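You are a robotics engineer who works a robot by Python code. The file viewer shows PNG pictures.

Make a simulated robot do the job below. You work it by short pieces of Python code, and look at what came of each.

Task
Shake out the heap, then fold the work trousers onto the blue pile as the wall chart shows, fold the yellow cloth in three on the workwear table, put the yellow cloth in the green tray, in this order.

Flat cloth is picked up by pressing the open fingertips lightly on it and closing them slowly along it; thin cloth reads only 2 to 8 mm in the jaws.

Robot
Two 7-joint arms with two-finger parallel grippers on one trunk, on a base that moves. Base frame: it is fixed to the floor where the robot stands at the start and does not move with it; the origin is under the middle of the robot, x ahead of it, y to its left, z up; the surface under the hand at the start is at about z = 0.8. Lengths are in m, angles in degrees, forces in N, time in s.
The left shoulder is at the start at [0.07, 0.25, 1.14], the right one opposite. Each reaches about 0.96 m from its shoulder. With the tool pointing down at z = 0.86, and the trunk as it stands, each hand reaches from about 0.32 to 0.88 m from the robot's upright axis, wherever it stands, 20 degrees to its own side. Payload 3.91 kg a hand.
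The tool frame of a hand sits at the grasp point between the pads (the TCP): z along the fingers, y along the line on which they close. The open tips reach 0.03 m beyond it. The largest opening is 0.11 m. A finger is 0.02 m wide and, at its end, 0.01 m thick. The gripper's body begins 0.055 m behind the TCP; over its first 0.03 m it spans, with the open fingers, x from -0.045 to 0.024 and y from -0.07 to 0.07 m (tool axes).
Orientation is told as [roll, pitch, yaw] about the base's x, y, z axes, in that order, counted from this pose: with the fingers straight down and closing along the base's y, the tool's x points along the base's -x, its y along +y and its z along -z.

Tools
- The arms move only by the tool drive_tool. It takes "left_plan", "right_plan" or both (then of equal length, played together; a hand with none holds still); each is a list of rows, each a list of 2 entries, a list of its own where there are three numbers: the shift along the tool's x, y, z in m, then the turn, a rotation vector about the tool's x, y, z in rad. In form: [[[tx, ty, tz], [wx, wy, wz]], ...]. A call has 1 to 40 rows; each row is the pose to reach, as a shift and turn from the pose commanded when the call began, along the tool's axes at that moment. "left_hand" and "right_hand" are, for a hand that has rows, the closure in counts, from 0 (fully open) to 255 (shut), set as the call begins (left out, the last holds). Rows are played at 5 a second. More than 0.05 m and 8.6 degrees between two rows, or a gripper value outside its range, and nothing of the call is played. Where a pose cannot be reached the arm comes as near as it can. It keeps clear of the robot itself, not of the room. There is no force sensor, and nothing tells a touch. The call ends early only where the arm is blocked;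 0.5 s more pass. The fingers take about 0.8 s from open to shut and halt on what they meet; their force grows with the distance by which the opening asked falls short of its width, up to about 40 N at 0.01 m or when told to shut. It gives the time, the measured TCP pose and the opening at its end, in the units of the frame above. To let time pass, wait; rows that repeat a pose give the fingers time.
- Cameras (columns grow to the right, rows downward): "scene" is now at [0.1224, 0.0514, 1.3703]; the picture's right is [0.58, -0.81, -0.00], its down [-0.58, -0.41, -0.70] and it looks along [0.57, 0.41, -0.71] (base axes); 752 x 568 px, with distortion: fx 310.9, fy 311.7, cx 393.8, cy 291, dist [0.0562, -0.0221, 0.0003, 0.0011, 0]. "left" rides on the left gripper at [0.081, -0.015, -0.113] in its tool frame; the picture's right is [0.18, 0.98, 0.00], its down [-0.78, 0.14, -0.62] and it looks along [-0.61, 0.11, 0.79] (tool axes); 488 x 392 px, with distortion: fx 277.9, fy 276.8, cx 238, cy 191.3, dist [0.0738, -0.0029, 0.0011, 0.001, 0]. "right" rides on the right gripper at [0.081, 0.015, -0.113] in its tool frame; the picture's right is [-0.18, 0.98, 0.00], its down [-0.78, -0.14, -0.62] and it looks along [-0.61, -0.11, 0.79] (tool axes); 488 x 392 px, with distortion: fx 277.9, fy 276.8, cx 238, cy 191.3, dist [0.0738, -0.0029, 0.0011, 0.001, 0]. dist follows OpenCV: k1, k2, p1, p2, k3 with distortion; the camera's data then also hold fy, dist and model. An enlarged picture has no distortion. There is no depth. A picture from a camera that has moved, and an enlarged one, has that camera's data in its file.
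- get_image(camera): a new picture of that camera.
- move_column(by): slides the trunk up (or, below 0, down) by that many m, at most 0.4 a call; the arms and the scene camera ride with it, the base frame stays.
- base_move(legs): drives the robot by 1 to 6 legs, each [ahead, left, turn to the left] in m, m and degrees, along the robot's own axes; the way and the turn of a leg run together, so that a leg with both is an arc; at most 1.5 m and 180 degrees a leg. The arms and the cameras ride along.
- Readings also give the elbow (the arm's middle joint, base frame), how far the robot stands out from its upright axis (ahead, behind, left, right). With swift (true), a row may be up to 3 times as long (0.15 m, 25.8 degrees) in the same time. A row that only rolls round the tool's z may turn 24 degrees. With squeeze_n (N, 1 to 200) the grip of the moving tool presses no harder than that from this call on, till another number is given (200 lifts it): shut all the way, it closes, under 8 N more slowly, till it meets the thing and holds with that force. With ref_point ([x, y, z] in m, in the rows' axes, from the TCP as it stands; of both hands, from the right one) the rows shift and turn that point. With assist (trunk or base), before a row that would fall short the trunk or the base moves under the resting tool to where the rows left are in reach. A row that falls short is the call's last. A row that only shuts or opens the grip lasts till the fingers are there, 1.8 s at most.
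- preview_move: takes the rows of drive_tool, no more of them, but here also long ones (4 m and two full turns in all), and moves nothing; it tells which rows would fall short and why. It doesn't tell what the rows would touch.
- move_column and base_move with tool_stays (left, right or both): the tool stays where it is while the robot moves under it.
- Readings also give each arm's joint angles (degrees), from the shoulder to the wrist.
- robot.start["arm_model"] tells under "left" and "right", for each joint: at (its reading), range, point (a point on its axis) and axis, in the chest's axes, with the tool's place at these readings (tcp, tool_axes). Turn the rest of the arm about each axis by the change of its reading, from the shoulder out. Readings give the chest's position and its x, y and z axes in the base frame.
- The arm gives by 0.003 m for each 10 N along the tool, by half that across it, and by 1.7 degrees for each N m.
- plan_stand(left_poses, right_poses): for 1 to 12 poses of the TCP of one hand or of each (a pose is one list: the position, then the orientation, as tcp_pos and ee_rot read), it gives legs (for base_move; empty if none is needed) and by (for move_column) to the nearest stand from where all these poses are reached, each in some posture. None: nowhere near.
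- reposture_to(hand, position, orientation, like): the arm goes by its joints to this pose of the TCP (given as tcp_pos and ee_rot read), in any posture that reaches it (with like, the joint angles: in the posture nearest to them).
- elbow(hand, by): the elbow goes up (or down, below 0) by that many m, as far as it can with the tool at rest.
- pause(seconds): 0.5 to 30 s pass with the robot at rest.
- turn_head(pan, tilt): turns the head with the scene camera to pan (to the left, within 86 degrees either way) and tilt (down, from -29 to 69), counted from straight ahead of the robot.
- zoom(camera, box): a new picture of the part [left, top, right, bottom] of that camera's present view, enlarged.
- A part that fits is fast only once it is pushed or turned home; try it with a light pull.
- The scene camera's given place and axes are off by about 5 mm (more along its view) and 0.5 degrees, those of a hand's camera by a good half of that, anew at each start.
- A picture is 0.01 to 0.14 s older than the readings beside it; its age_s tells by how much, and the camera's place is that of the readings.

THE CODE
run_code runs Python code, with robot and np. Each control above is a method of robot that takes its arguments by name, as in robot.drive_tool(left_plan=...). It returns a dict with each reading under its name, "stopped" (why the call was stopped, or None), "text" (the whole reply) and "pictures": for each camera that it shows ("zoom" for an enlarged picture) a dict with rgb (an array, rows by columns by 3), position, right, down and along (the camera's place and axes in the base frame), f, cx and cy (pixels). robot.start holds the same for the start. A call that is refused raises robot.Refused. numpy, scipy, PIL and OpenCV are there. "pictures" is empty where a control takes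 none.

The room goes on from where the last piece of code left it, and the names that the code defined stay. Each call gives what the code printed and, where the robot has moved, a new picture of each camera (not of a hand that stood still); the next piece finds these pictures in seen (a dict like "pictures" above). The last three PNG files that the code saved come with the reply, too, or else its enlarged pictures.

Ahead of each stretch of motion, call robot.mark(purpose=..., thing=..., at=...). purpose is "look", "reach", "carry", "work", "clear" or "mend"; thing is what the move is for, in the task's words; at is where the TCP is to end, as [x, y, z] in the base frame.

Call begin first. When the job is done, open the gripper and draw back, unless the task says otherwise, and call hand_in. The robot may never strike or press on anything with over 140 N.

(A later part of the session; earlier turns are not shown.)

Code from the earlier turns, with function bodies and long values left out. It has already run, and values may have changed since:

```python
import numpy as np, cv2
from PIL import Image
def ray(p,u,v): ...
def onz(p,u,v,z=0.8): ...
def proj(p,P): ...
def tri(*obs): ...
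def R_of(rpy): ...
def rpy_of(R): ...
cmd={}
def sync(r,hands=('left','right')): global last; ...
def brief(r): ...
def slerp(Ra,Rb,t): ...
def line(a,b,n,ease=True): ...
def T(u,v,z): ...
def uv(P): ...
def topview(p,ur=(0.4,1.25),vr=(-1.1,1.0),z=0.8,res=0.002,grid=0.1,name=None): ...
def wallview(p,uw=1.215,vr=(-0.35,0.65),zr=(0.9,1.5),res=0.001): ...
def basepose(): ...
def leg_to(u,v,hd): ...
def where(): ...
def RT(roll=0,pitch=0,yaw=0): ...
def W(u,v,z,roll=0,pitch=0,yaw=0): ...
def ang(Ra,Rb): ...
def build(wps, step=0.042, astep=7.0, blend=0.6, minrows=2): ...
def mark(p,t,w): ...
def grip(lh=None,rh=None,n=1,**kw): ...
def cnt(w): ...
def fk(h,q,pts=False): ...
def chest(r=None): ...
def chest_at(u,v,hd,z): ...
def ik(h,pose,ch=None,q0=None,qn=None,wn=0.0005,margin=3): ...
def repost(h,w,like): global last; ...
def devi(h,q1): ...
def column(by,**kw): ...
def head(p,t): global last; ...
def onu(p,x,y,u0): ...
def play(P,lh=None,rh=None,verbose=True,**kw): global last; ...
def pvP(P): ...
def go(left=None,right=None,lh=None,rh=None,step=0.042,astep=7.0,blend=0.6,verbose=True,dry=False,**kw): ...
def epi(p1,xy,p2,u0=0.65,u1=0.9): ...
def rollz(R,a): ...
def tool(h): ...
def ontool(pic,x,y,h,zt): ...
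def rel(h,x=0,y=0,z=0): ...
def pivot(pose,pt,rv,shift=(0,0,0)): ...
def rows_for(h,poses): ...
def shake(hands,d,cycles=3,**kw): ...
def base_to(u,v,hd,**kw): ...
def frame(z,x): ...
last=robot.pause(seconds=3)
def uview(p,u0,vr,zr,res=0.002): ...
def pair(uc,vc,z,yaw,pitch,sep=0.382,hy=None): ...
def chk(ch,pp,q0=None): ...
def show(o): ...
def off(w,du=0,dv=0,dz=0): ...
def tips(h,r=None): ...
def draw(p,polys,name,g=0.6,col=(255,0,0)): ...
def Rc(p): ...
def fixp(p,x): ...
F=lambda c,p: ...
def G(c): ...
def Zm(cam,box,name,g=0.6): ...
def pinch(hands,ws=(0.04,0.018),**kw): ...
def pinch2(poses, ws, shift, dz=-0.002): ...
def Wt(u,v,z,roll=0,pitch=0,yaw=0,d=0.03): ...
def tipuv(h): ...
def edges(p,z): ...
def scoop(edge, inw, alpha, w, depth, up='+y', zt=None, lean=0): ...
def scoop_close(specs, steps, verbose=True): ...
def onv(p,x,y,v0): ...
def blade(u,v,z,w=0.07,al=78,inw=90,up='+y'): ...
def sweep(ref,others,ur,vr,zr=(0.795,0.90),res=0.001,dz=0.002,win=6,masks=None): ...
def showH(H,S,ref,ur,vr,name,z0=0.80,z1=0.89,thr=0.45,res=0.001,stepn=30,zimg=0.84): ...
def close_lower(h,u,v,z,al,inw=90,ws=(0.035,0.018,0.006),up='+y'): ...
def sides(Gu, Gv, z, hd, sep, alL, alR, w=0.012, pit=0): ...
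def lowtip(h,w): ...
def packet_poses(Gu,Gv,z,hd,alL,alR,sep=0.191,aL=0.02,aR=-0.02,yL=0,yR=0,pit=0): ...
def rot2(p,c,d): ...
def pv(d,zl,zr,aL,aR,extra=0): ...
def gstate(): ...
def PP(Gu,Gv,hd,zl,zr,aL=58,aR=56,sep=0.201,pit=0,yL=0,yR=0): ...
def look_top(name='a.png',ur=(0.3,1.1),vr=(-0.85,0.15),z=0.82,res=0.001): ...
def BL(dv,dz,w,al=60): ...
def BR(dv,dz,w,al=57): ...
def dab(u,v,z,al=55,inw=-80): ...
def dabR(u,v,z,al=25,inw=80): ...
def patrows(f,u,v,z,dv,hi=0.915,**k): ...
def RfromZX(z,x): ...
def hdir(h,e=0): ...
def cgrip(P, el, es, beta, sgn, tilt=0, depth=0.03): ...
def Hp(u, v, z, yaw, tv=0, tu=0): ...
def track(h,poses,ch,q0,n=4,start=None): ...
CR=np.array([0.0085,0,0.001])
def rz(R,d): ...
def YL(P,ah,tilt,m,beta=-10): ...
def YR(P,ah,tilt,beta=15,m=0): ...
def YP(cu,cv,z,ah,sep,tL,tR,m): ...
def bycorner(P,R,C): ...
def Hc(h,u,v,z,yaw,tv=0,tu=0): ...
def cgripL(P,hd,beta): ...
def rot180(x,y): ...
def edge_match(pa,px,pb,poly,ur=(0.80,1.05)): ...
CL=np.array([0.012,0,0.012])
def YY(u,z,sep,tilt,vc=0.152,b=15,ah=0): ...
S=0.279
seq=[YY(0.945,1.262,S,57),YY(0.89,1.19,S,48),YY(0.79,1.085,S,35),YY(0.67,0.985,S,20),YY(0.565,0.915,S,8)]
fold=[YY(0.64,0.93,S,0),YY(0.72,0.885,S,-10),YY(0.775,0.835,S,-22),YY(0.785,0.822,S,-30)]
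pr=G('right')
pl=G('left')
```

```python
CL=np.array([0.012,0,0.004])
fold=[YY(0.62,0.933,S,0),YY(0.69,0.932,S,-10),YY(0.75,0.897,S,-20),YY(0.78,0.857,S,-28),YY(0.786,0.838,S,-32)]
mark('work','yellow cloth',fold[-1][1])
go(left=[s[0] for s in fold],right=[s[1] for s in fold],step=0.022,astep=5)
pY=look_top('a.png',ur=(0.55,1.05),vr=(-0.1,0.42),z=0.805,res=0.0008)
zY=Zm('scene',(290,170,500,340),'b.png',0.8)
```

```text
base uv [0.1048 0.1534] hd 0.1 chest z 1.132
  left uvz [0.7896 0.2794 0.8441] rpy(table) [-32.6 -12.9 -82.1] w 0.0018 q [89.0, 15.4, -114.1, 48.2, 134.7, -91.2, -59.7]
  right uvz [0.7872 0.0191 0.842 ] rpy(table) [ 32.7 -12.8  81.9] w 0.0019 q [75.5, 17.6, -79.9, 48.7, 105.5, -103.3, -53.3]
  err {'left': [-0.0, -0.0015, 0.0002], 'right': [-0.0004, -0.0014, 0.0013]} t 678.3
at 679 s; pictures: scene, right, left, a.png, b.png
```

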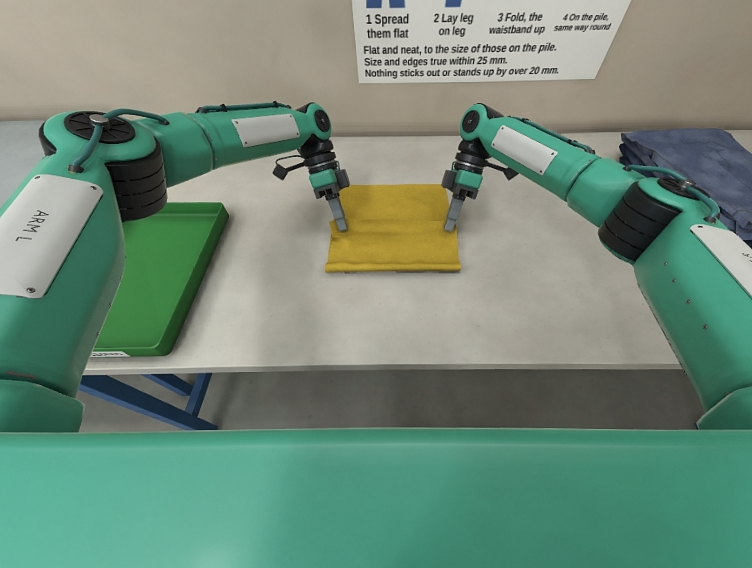

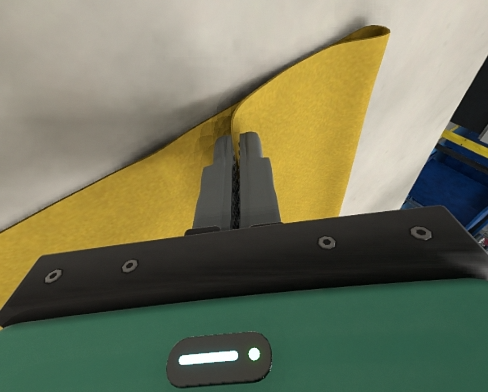

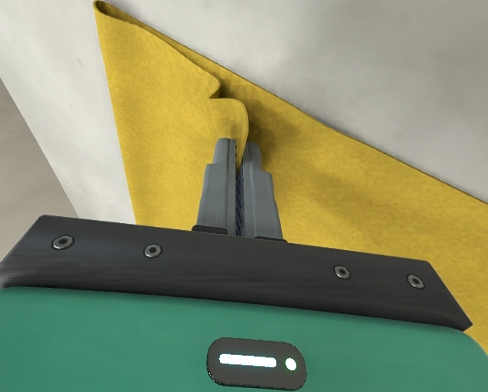

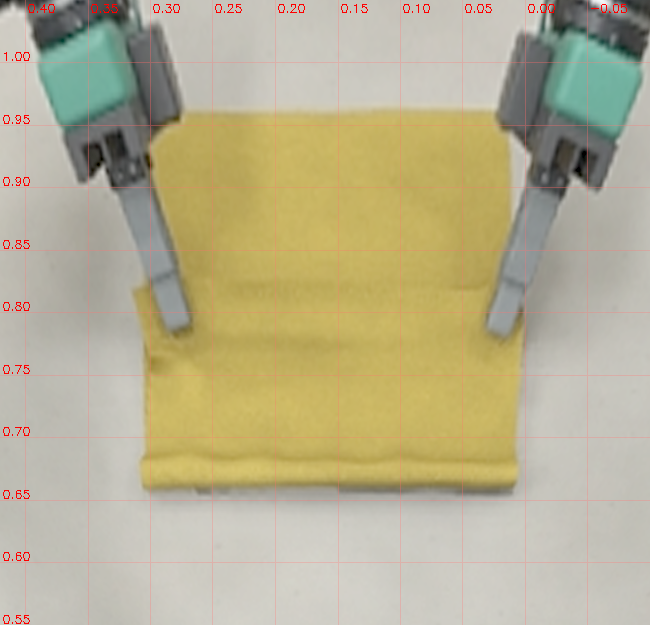

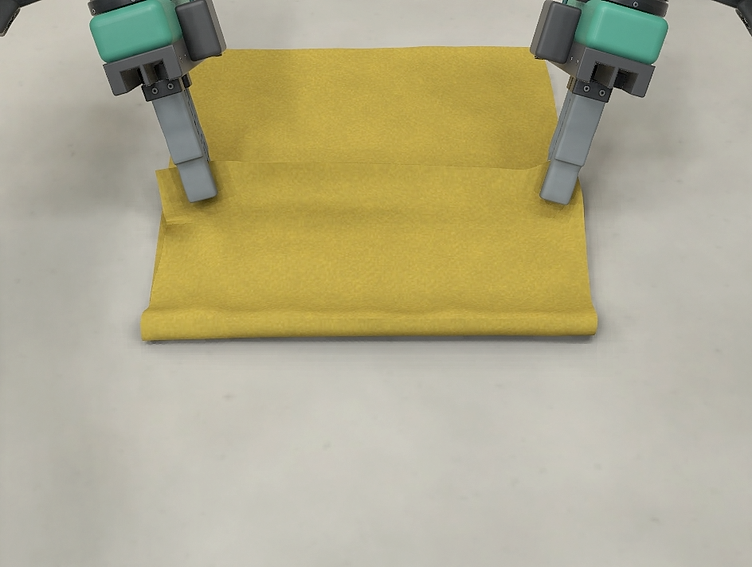

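```python
a_L,a_R=cmd['left'],cmd['right']
o1=(off(a_L,-0.004,0,0.005),off(a_R,-0.004,0,0.005))
play({'left':line(a_L,o1[0],2,False),'right':line(a_R,o1[1],2,False)},cnt(0.022),cnt(0.022),verbose=False)
def PZ(h,u,v,z,tilt=0,b=0):
    # pose by the middle between the fingertips; closing axis along u; tilt>0: fingers point away from the robot
    R=(YL if h=='left' else YR)(T(0,0,0),0,tilt,*((0,b) if h=='left' else (b,)))[1]
    return (T(u,v,z)-R[:,2]*0.03,R)
mark('clear','yellow cloth',PZ('right',0.89,0.03,0.88))
wl_=[off(a_L,0.032,0.003,0.022),PZ('left',0.85,0.285,0.865,-12,10),PZ('left',0.885,0.293,0.885,0,8)]
wr_=[off(a_R,0.032,-0.003,0.022),PZ('right',0.85,0.03,0.865,-12,10),PZ('right',0.885,0.031,0.885,0,8)]
go(left=wl_,right=wr_,step=0.02,astep=5,blend=0.4)
pY=look_top('a.png',ur=(0.55,1.05),vr=(-0.1,0.42),z=0.803,res=0.0008)
zY=Zm('scene',(290,170,500,320),'b.png',0.8)
ch=chest_at(0.17,0.1534,0.1,1.13)
for h,v_ in (('left',0.295),('right',0.031)):
    print(show(track(h,[PZ(h,0.955,v_,0.80,0,0),PZ(h,0.945,v_,0.80,-8,0),PZ(h,0.80,v_,0.95,10,0),PZ(h,0.665,v_,0.812,20,0),PZ(h,0.665,v_,0.812,30,0)],ch,last[h+'_joint angles'])))
```

```text
base uv [0.1048 0.1534] hd 0.1 chest z 1.1319
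  left uvz [0.8849 0.2963 0.9141] rpy(table) [ -0.1  -7.8 -89.9] w 0.0219 q [99.7, 15.9, -118.2, 52.6, 120.3, -71.9, -60.2]
  right uvz [0.8844 0.0236 0.9166] rpy(table) [ 0.2 -8.1 89.8] w 0.0217 q [85.5, 17.0, -83.9, 51.8, 90.3, -86.4, -55.5]
  err {'left': [-0.0001, -0.0009, -0.0006], 'right': [-0.0006, -0.0032, 0.0019]} t 681.8
[92, 8, -122, 41, 116, -71, -62] e0.000/0 | [88, 4, -121, 29, 120, -82, -69] e0.000/0 | [119, 28, -125, 98, 105, -63, -29] e0.000/0 | [109, 31, -133, 126, 61, -57, 14] e0.000/0 | [106, 31, -133, 130, 45, -64, 25] e0.000/0
[81, 9, -89, 40, 85, -83, -59] e0.000/0 | [81, 3, -88, 27, 88, -90, -66] e0.000/0 | [90, 32, -85, 97, 82, -91, -26] e0.000/0 | [77, 39, -95, 125, 54, -84, -1] e0.000/0 | [75, 39, -98, 129, 40, -86, 4] e0.000/0
at 682 s; pictures: scene, right, left, a.png, b.png
```

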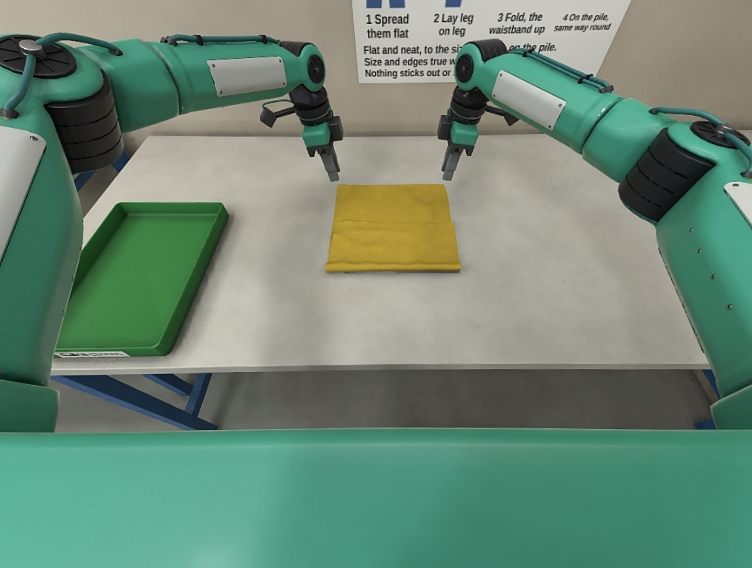

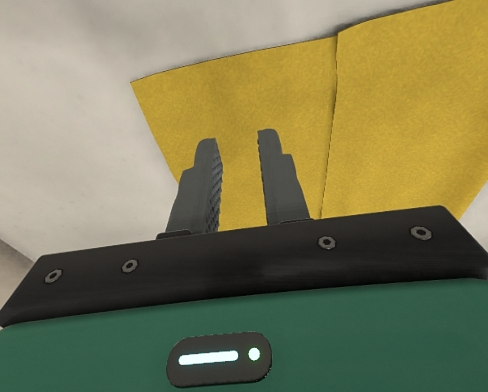

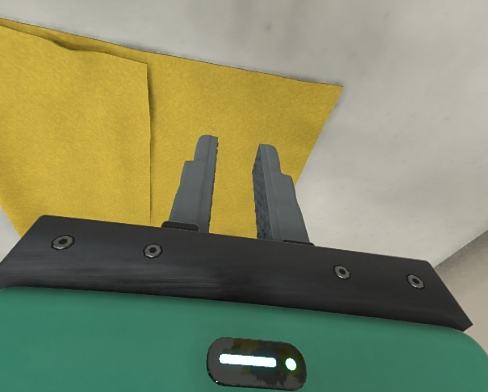

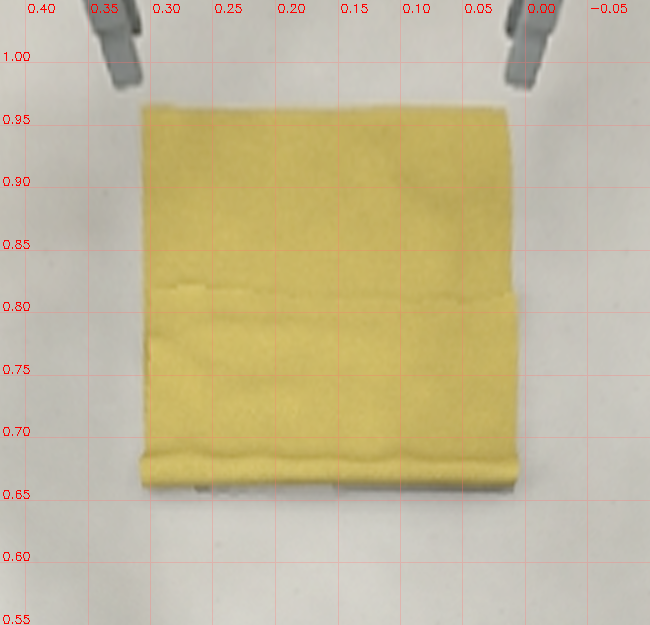

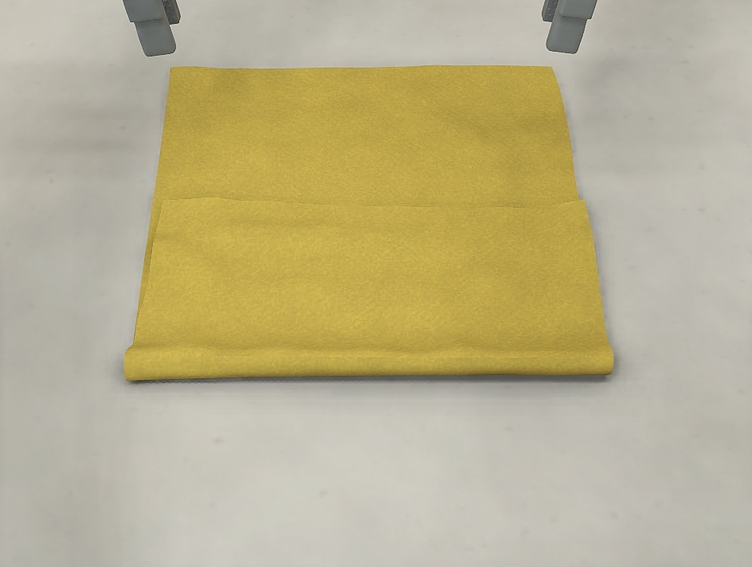

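```python
pr=F('right',seen['right']); pl=F('left',seen['left'])
print('far corners',uv(onz(pl,343,86,0.802)).round(4),uv(onz(pr,131,82,0.802)).round(4),'flap corners',uv(onz(pl,148,64,0.805)).round(4),uv(onz(pr,338,32,0.805)).round(4))
mark('reach','yellow cloth',PZ('right',0.952,0.031,0.80))
base_to(0.168,0.1534,0.1); where()
pr=G('right'); pl=G('left')
ims=[topview(pl,(0.88,1.0),(0.24,0.34),0.802,0.00025,0.01),topview(pr,(0.88,1.0),(-0.01,0.09),0.802,0.00025,0.01)]
Image.fromarray(np.hstack(ims)).save('a.png')
```

```text
far corners [0.9647 0.3078 0.802 ] [0.962  0.0121 0.802 ] flap corners [0.8165 0.2977 0.805 ] [0.8086 0.006  0.805 ]
base uv [0.1707 0.1513] hd -0.1 chest z 1.1313
  left uvz [0.9478 0.297  0.9144] rpy(table) [  0.1  -7.9 -89.9] w 0.0219 q [99.7, 16.0, -118.2, 52.7, 120.3, -71.9, -60.1]
  right uvz [0.9468 0.0251 0.9174] rpy(table) [ 0.2 -8.1 89.8] w 0.0217 q [85.5, 17.1, -83.9, 52.0, 90.3, -86.4, -55.4]
at 683 s; pictures: scene, right, left, a.png
```

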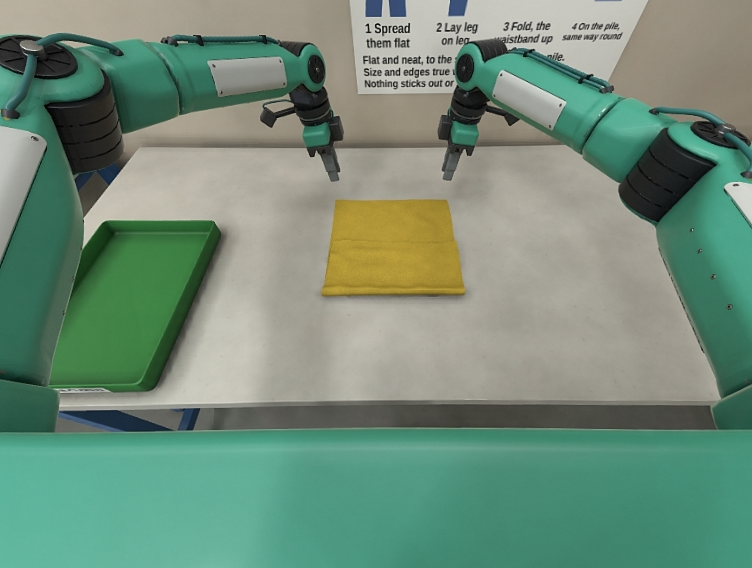

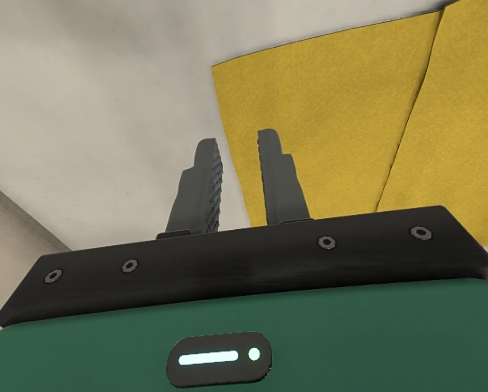

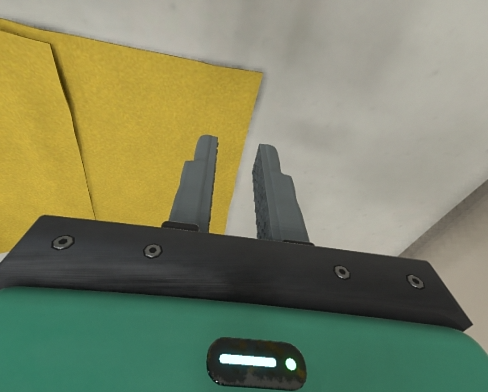

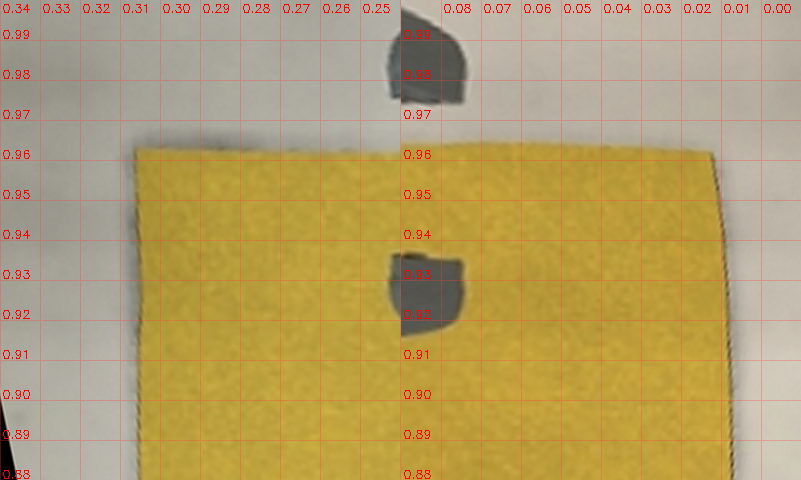

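```python
vL,vR=0.294,0.025; ui=0.935
def pin(w,z,tilt=-3): return {'left':PZ('left',ui+w/2,vL,z,tilt,0),'right':PZ('right',ui+w/2,vR,z,tilt,0)}
a=pin(0.034,0.815); b=pin(0.034,0.7998)
go(left=[a['left']],right=[a['right']],lh=cnt(0.034),rh=cnt(0.034),step=0.03,verbose=False)
play({h:line(a[h],b[h],3,True) for h in a})
for w in (0.027,0.020):
    c=pin(w,0.7998,-4); play({h:line(cmd[h],c[h],2,False) for h in c},cnt(w),cnt(w),verbose=(w==0.020))
Zm('left',(180,90,300,190),'a.png',0.8); Zm('right',(180,85,300,185),'b.png',0.8)
```

```text
base uv [0.1705 0.1512] hd -0.1 chest z 1.1328
  left uvz [0.9529 0.2928 0.832 ] rpy(table) [ -2.9  -0.3 -90.2] w 0.0342 q [91.8, 8.4, -121.8, 41.2, 117.4, -73.7, -62.6]
  right uvz [0.9553 0.0222 0.831 ] rpy(table) [ 2.8  0.  90. ] w 0.034 q [80.7, 9.4, -87.5, 39.1, 84.7, -85.6, -60.3]
  err {'left': [-0.0007, -0.0012, 0.0022], 'right': [0.0018, -0.0028, 0.0012]} t 686.0
base uv [0.1706 0.1513] hd -0.1 chest z 1.1318
  left uvz [0.9476 0.2934 0.8322] rpy(table) [ -3.9   0.1 -90.1] w 0.0175 q [92.1, 8.8, -121.6, 42.3, 117.4, -74.4, -62.0]
  right uvz [0.9484 0.0234 0.8306] rpy(table) [ 3.6 -0.1 89.8] w 0.0181 q [80.5, 10.4, -87.3, 41.4, 84.7, -86.4, -58.8]
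  err {'left': [0.0005, -0.0006, 0.0025], 'right': [0.0013, -0.0016, 0.0009]} t 687.6
at 688 s; pictures: scene, right, left, a.png, b.png
```

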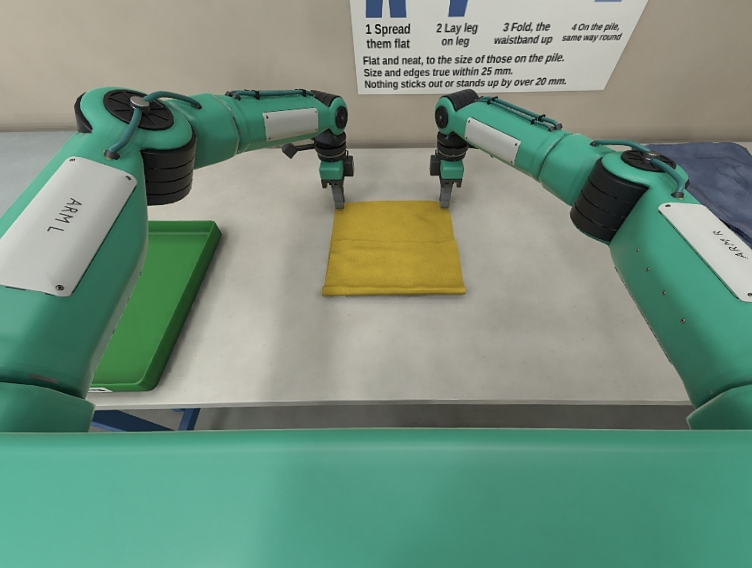

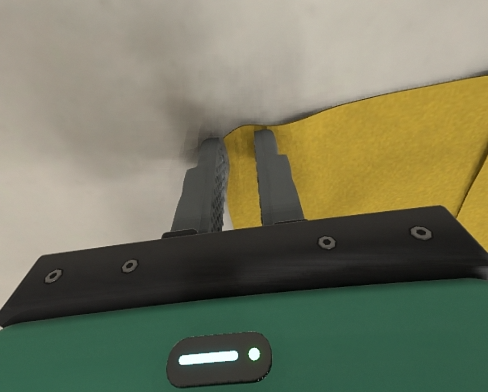

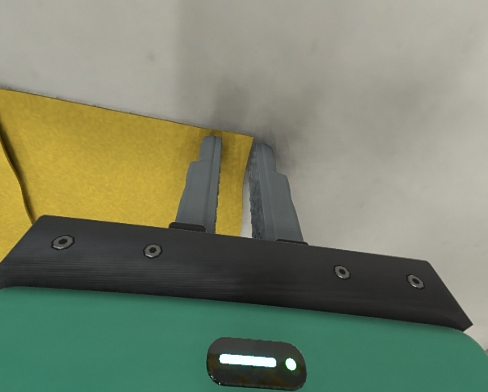

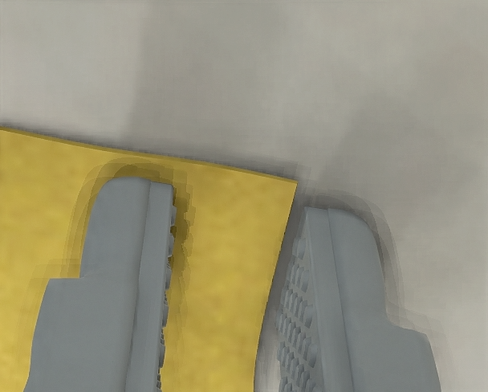

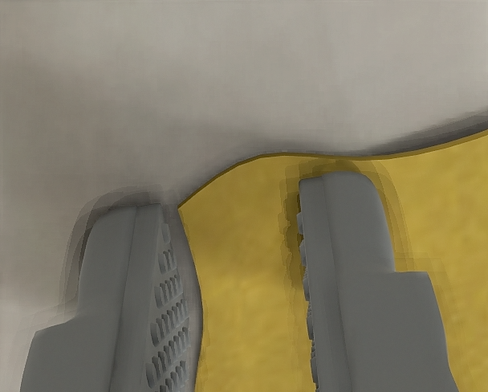

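```python
def pin2(w,zl,zr,tl=-2,tr=-4,dl=0): return {'left':PZ('left',ui+dl+w/2,vL,zl,tl,0),'right':PZ('right',ui+w/2,vR,zr,tr,0)}
c=pin2(0.018,0.7975,0.7992); play({h:line(cmd[h],c[h],2,False) for h in c},verbose=False)
c=pin2(0.012,0.7975,0.7992); play({h:line(cmd[h],c[h],3,False) for h in c},cnt(0.012),cnt(0.012))
Zm('left',(180,90,300,190),'a.png',0.8); Zm('right',(180,85,300,185),'b.png',0.8)
```

```text
base uv [0.1707 0.1513] hd -0.1 chest z 1.1329
  left uvz [0.943  0.2929 0.8315] rpy(table) [ -2.2  -0.2 -90.2] w 0.0139 q [93.1, 10.5, -121.9, 46.9, 116.0, -71.5, -59.4]
  right uvz [0.9437 0.0238 0.8309] rpy(table) [ 3.7 -0.1 89.8] w 0.0128 q [80.4, 10.8, -87.2, 42.3, 84.8, -86.7, -58.3]
  err {'left': [0.0009, -0.0011, 0.004], 'right': [0.0006, -0.0012, 0.0018]} t 689.4
at 690 s; pictures: scene, right, left, a.png, b.png
```

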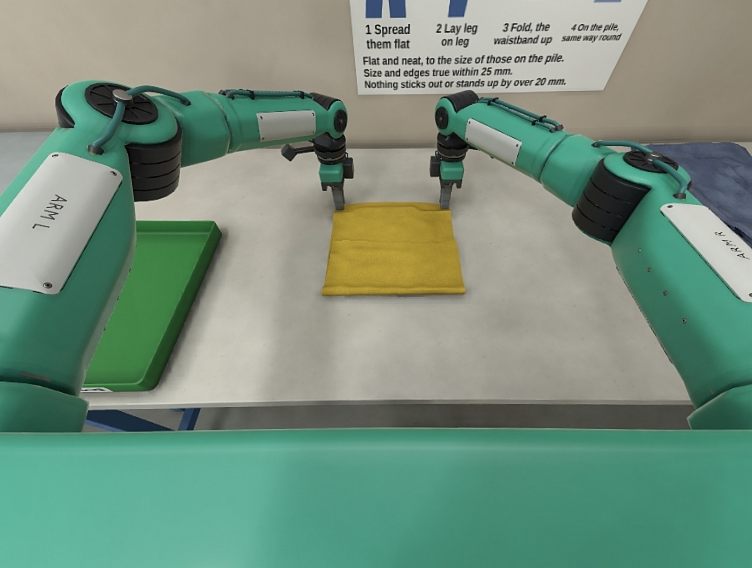

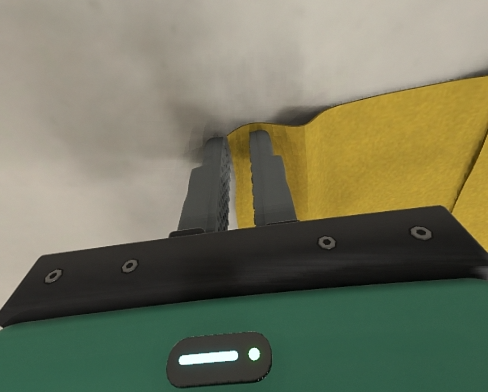

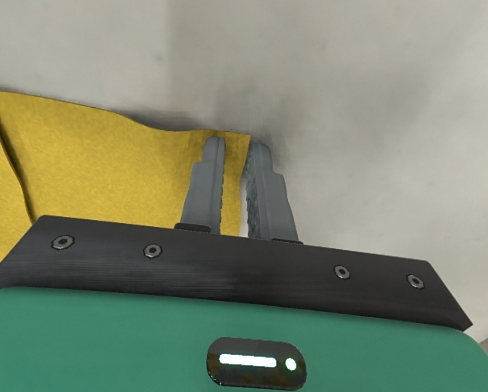

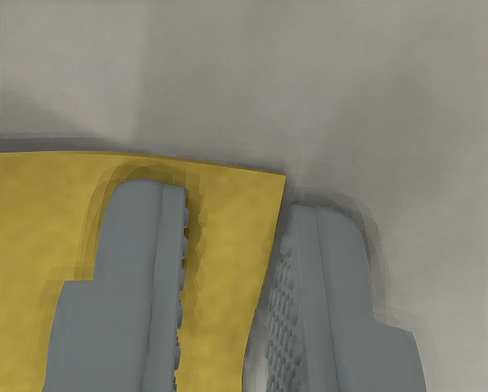

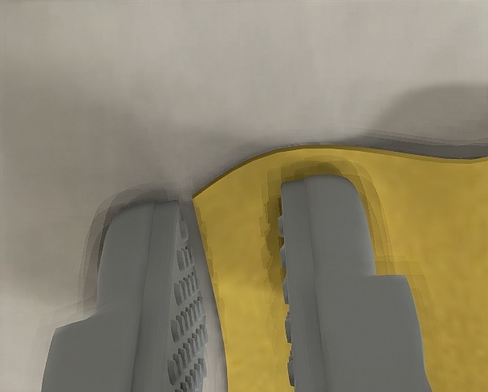

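```python
mark('mend','yellow cloth',PZ('right',0.93,vR,0.80))
c={'left':PZ('left',0.938,vL,0.815),'right':PZ('right',0.938,vR,0.815)}; d={'left':PZ('left',0.934,vL,0.828),'right':PZ('right',0.934,vR,0.828)}
play({h:line(cmd[h],c[h],2,False) for h in c},verbose=False)
play({h:line(c[h],d[h],3,False)+[d[h]] for h in c},cnt(0.07),cnt(0.07))
pr=G('right'); pl=G('left')
ims=[topview(pl,(0.86,0.99),(0.24,0.34),0.802,0.00025,0.01),topview(pr,(0.86,0.99),(-0.02,0.08),0.802,0.00025,0.01)]
Image.fromarray(np.hstack(ims)).save('a.png')
Zm('scene',(310,170,480,260),'b.png',0.8)
```

```text
base uv [0.1706 0.1513] hd -0.1 chest z 1.1347
  left uvz [0.9341 0.2939 0.8597] rpy(table) [ -0.3  -0.2 -90.3] w 0.0699 q [96.7, 13.5, -121.6, 54.4, 114.1, -70.2, -55.3]
  right uvz [0.9349 0.0245 0.8559] rpy(table) [ 0.3  0.1 89.8] w 0.07 q [82.3, 15.5, -88.2, 53.0, 84.1, -85.3, -52.2]
  err {'left': [0.0001, -0.0001, 0.0017], 'right': [0.0009, -0.0005, -0.0021]} t 692.3
at 692 s; pictures: scene, right, left, a.png, b.png
```

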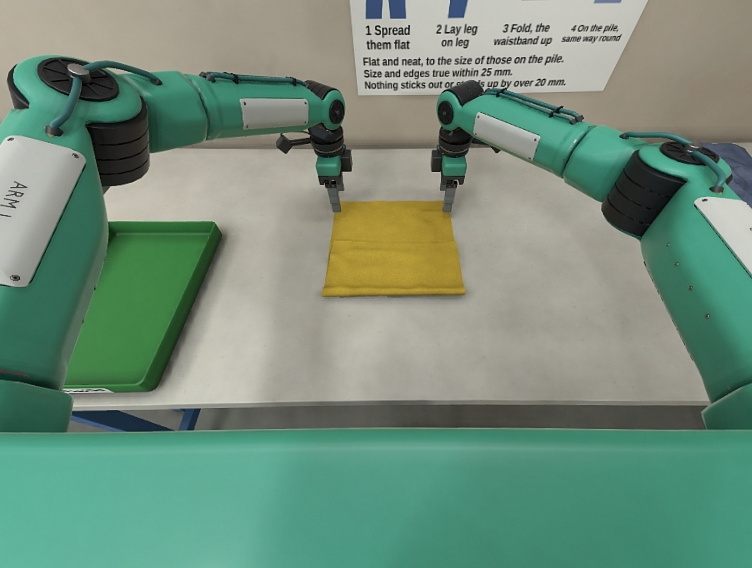

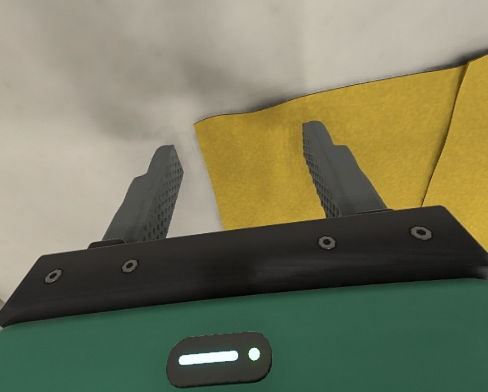

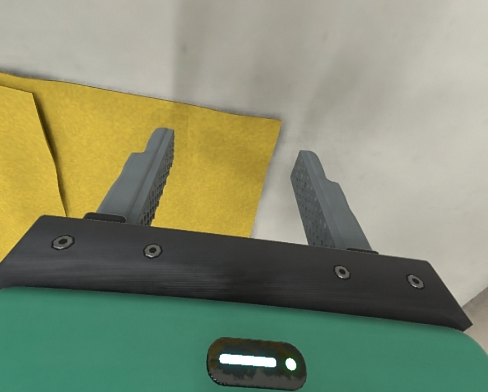

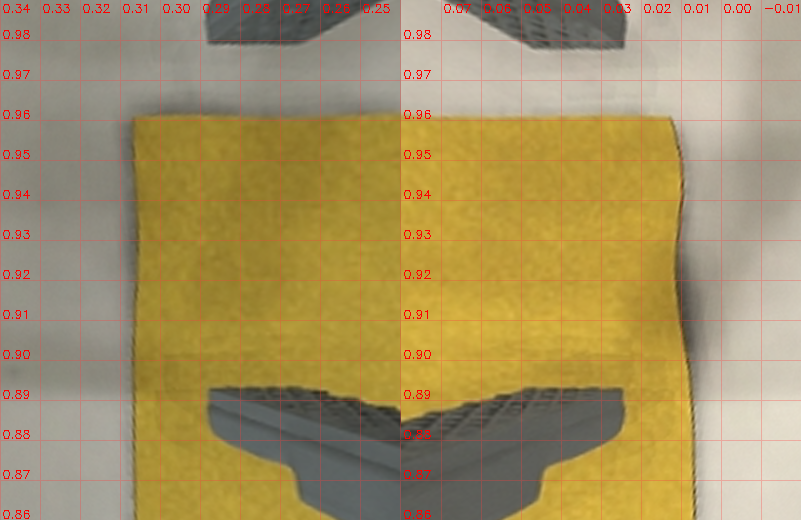

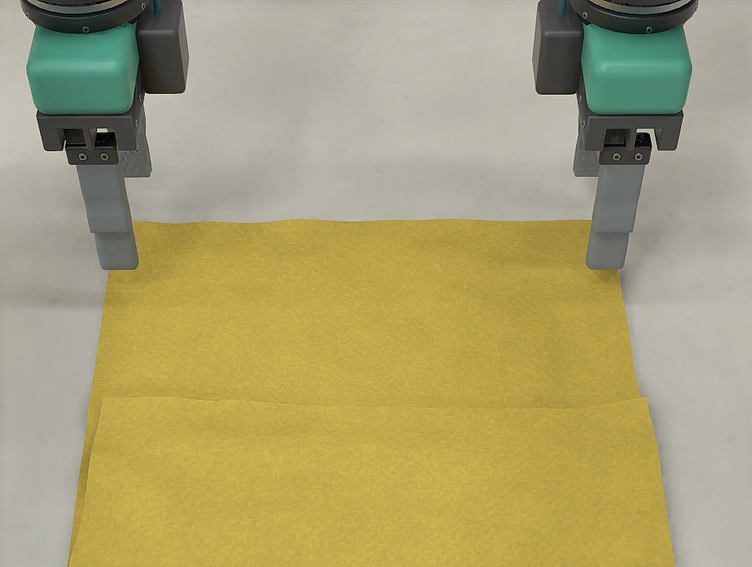

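```python
ui=0.911
def pin3(w,dz=0,t=-1): return {'left':PZ('left',ui+w/2,vL,0.7985+dz,t,0),'right':PZ('right',ui+w/2,vR,0.7995+dz,t,0)}
a=pin3(0.056,0.012); b=pin3(0.056)
play({h:line(cmd[h],a[h],2,False)+line(a[h],b[h],2,False) for h in a},cnt(0.056),cnt(0.056),verbose=False)
for w in (0.046,0.036,0.026):
    c=pin3(w); play({h:line(cmd[h],c[h],2,False) for h in c},cnt(w),cnt(w),verbose=(w==0.026))
Zm('left',(170,80,310,200),'a.png',0.8); Zm('right',(170,75,310,195),'b.png',0.8)
```

```text
base uv [0.1705 0.1512] hd -0.1 chest z 1.1407
  left uvz [0.9243 0.293  0.8311] rpy(table) [ -1.3   0.  -89.9] w 0.0253 q [93.8, 13.4, -121.7, 54.3, 112.9, -68.7, -54.7]
  right uvz [0.9257 0.0248 0.8315] rpy(table) [ 1.1 -0.2 89.9] w 0.0255 q [79.8, 15.6, -88.7, 53.2, 83.6, -83.5, -52.1]
  err {'left': [-0.0002, -0.001, 0.0026], 'right': [0.0012, -0.0002, 0.002]} t 695.7
at 696 s; pictures: scene, right, left, a.png, b.png
```

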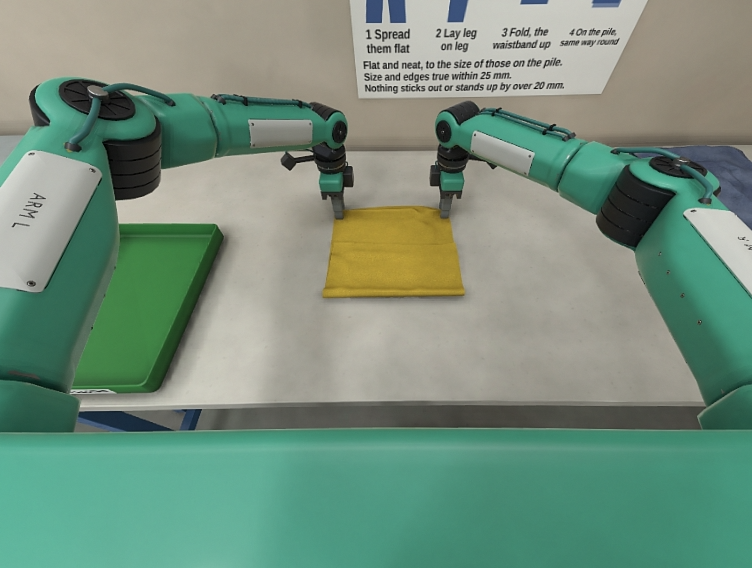

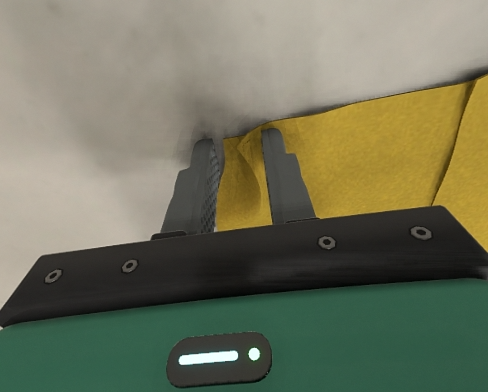

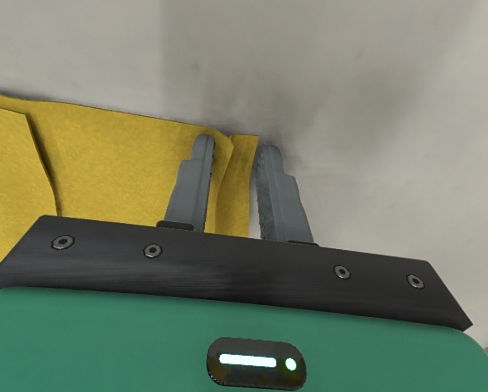

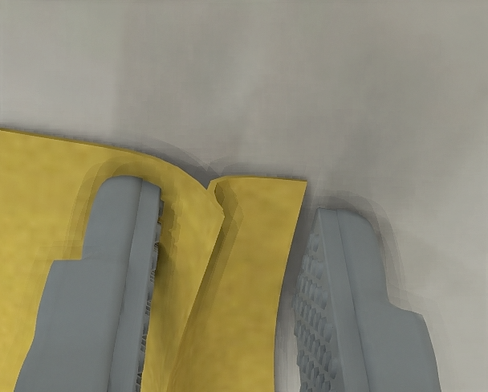

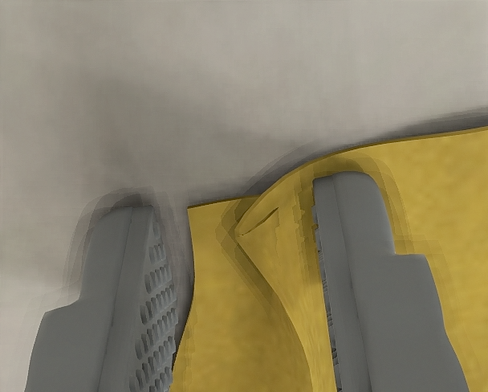

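```python
import inspect
print(cmd)
G('left');G('right')
```

```text
{'left': (array([0.8435, 0.4792, 0.8285]), array([[-0.2072,  0.9781, -0.0171],
       [ 0.9783,  0.2072, -0.0036],
       [ 0.    , -0.0175, -0.9998]])), 'right': (array([0.8993, 0.216 , 0.8295]), array([[ 0.2072, -0.9781, -0.0171],
       [-0.9783, -0.2072, -0.0036],
       [-0.    ,  0.0175, -0.9998]]))}
at 696 s; pictures: none, as the robot has not moved
```

```python
pl=G('left');pr=G('right')
a=np.hstack([pl['rgb'],pr['rgb']])
Image.fromarray(a).resize((1952,784),Image.LANCZOS).save('hands.png')
ps=G('scene'); Image.fromarray(ps['rgb']).save('scene.png')
```

```text
at 696 s; pictures: hands.png, scene.png
```

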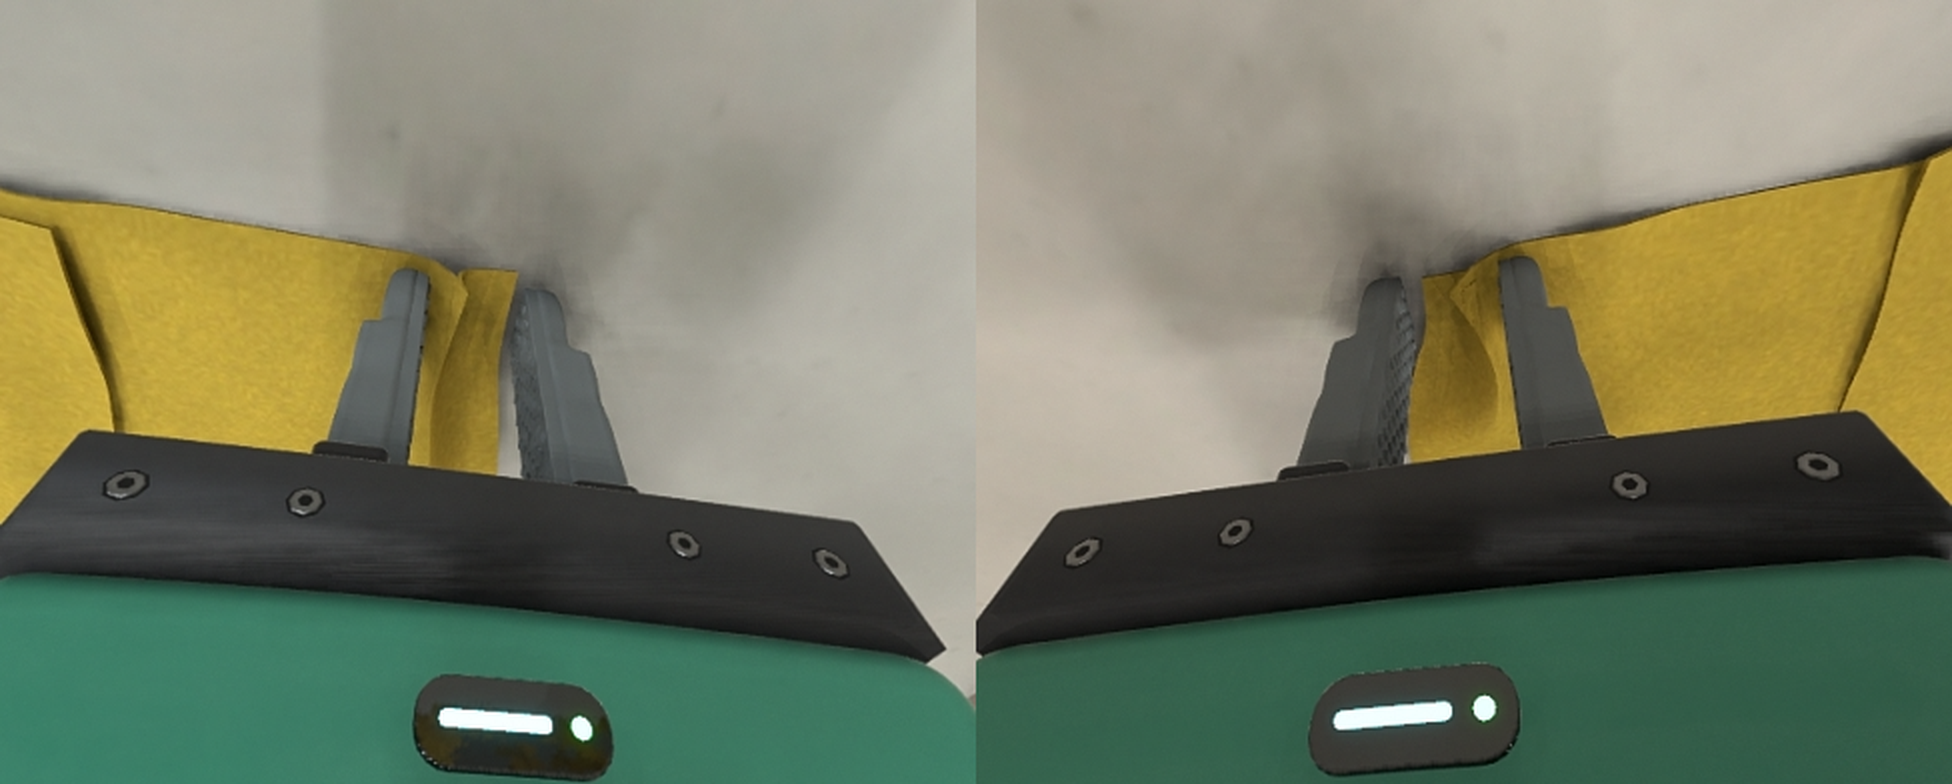

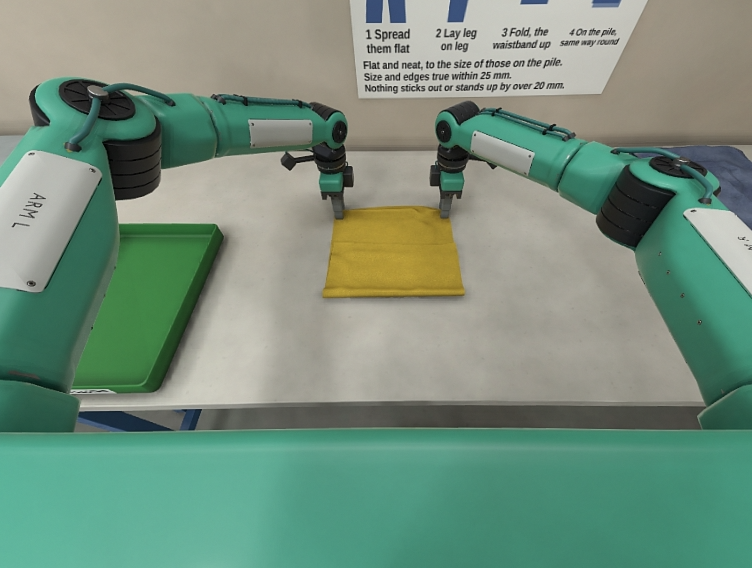

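```python
mark('reach','yellow cloth',pin3(0.004)['right'])
for w in (0.019,0.012):
    c=pin3(w); play({h:line(cmd[h],c[h],2,False) for h in c},cnt(w),cnt(w))
def hands(name='hands.png'):
    pl=G('left');pr=G('right')
    Image.fromarray(np.hstack([pl['rgb'],pr['rgb']])).resize((1952,784),Image.LANCZOS).save(name)
    return pl,pr
hands()
```

```text
base uv [0.1706 0.1513] hd -0.1 chest z 1.1407
  left uvz [0.9215 0.2932 0.8311] rpy(table) [ -1.3   0.  -89.9] w 0.0194 q [94.0, 13.8, -121.7, 55.5, 112.6, -68.5, -54.0]
  right uvz [0.9214 0.0246 0.831 ] rpy(table) [ 1.1 -0.4 89.7] w 0.0179 q [79.7, 16.2, -88.6, 54.3, 83.6, -83.5, -51.6]
  err {'left': [0.0004, -0.0008, 0.0026], 'right': [0.0004, -0.0004, 0.0015]} t 696.6
base uv [0.1707 0.1513] hd -0.1 chest z 1.1407
  left uvz [0.9178 0.2944 0.831 ] rpy(table) [ -1.    0.1 -89.9] w 0.0148 q [94.4, 14.4, -121.8, 57.2, 112.1, -67.8, -52.9]
  right uvz [0.9181 0.0235 0.8315] rpy(table) [ 0.9 -0.2 89.7] w 0.0147 q [79.6, 16.8, -88.7, 55.8, 83.2, -83.5, -50.6]
  err {'left': [0.0003, 0.0004, 0.0025], 'right': [0.0006, -0.0015, 0.002]} t 697.3
at 697 s; pictures: scene, right, left, hands.png
```

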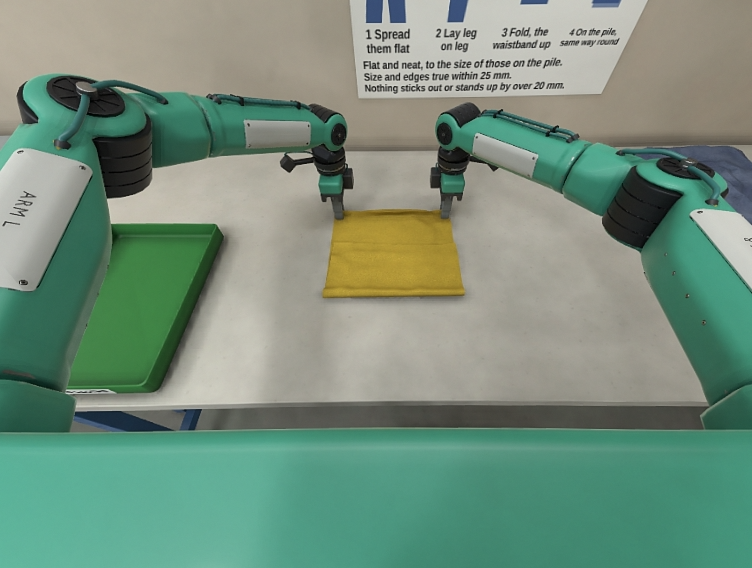

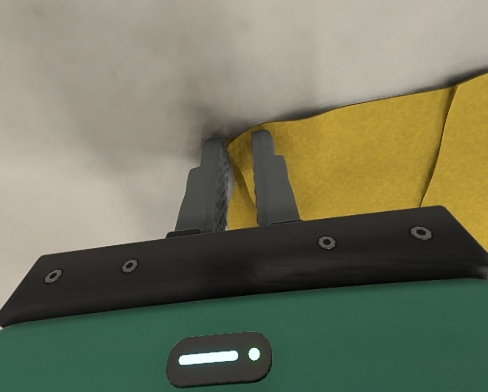

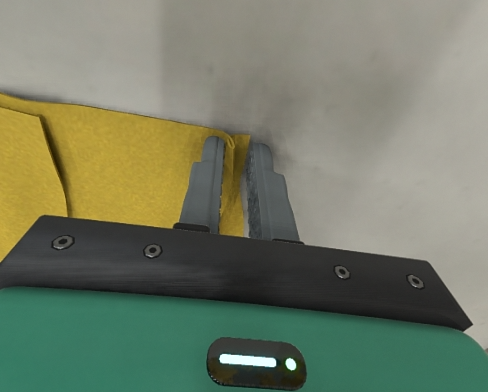

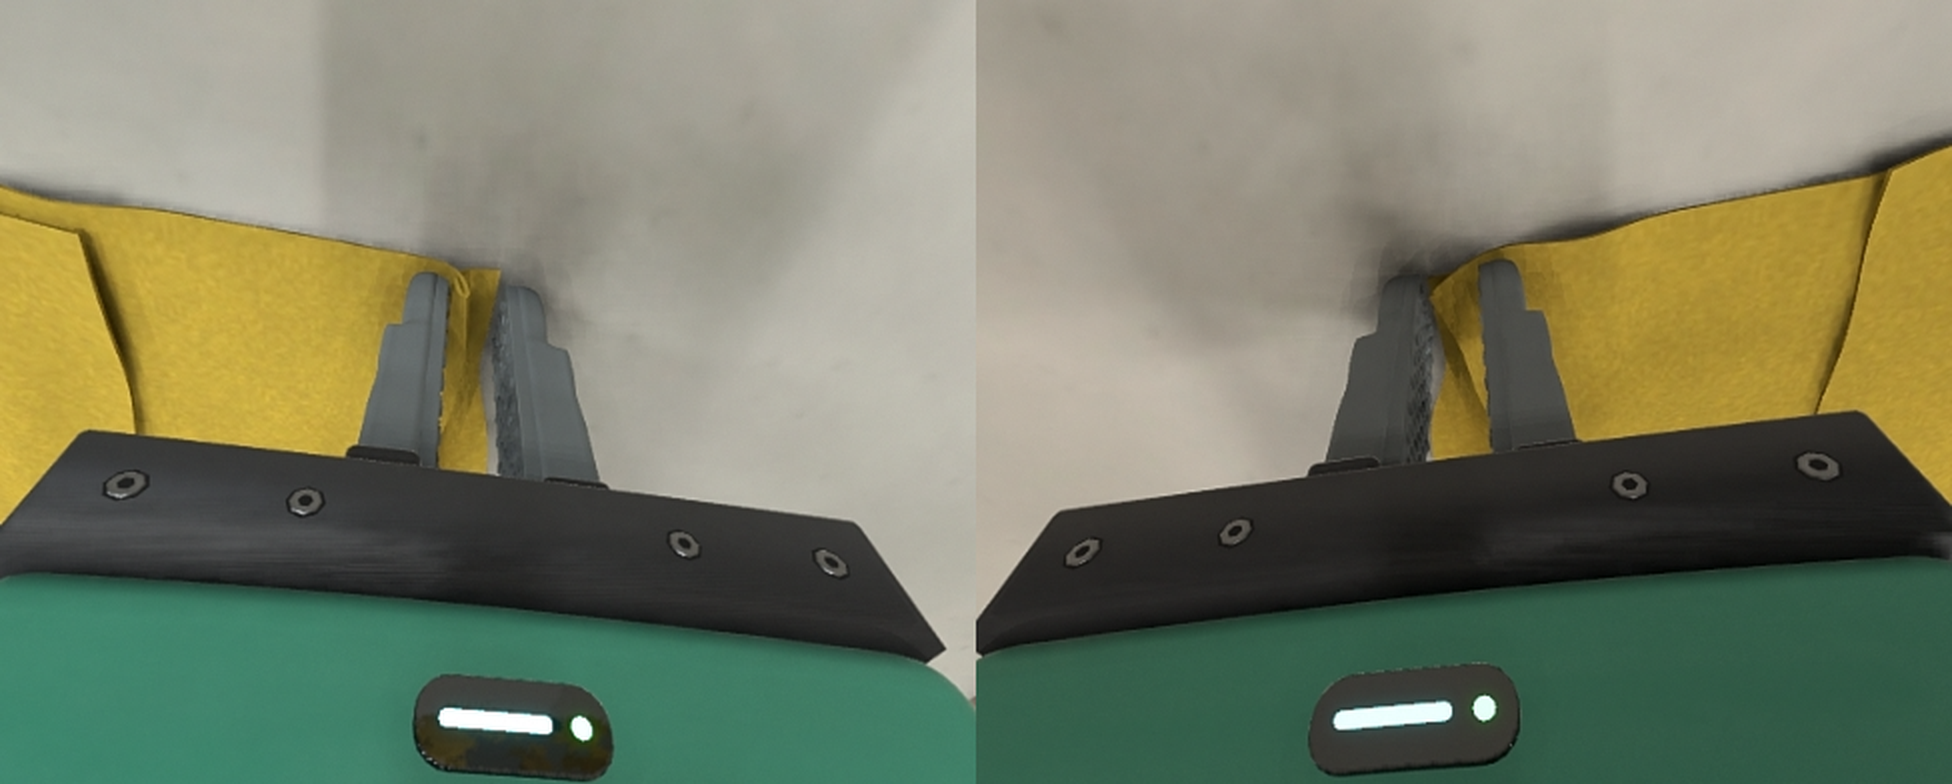

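```python
c=pin3(0.005); play({h:line(cmd[h],c[h],2,False)+[c[h]]*3 for h in c},255,255)
pl,pr=hands()
```

```text
base uv [0.1706 0.1513] hd -0.1 chest z 1.1419
  left uvz [0.9131 0.2929 0.8323] rpy(table) [ -0.7  -0.1 -89.9] w 0.0077 q [94.7, 14.9, -121.8, 58.3, 111.7, -67.4, -52.2]
  right uvz [0.9143 0.0239 0.8339] rpy(table) [ 0.9 -0.2 89.7] w 0.0031 q [79.6, 17.3, -88.5, 57.0, 83.3, -83.6, -50.0]
  err {'left': [-0.0009, -0.0011, 0.0038], 'right': [0.0003, -0.0011, 0.0044]} t 698.4
at 698 s; pictures: scene, right, left, hands.png
```

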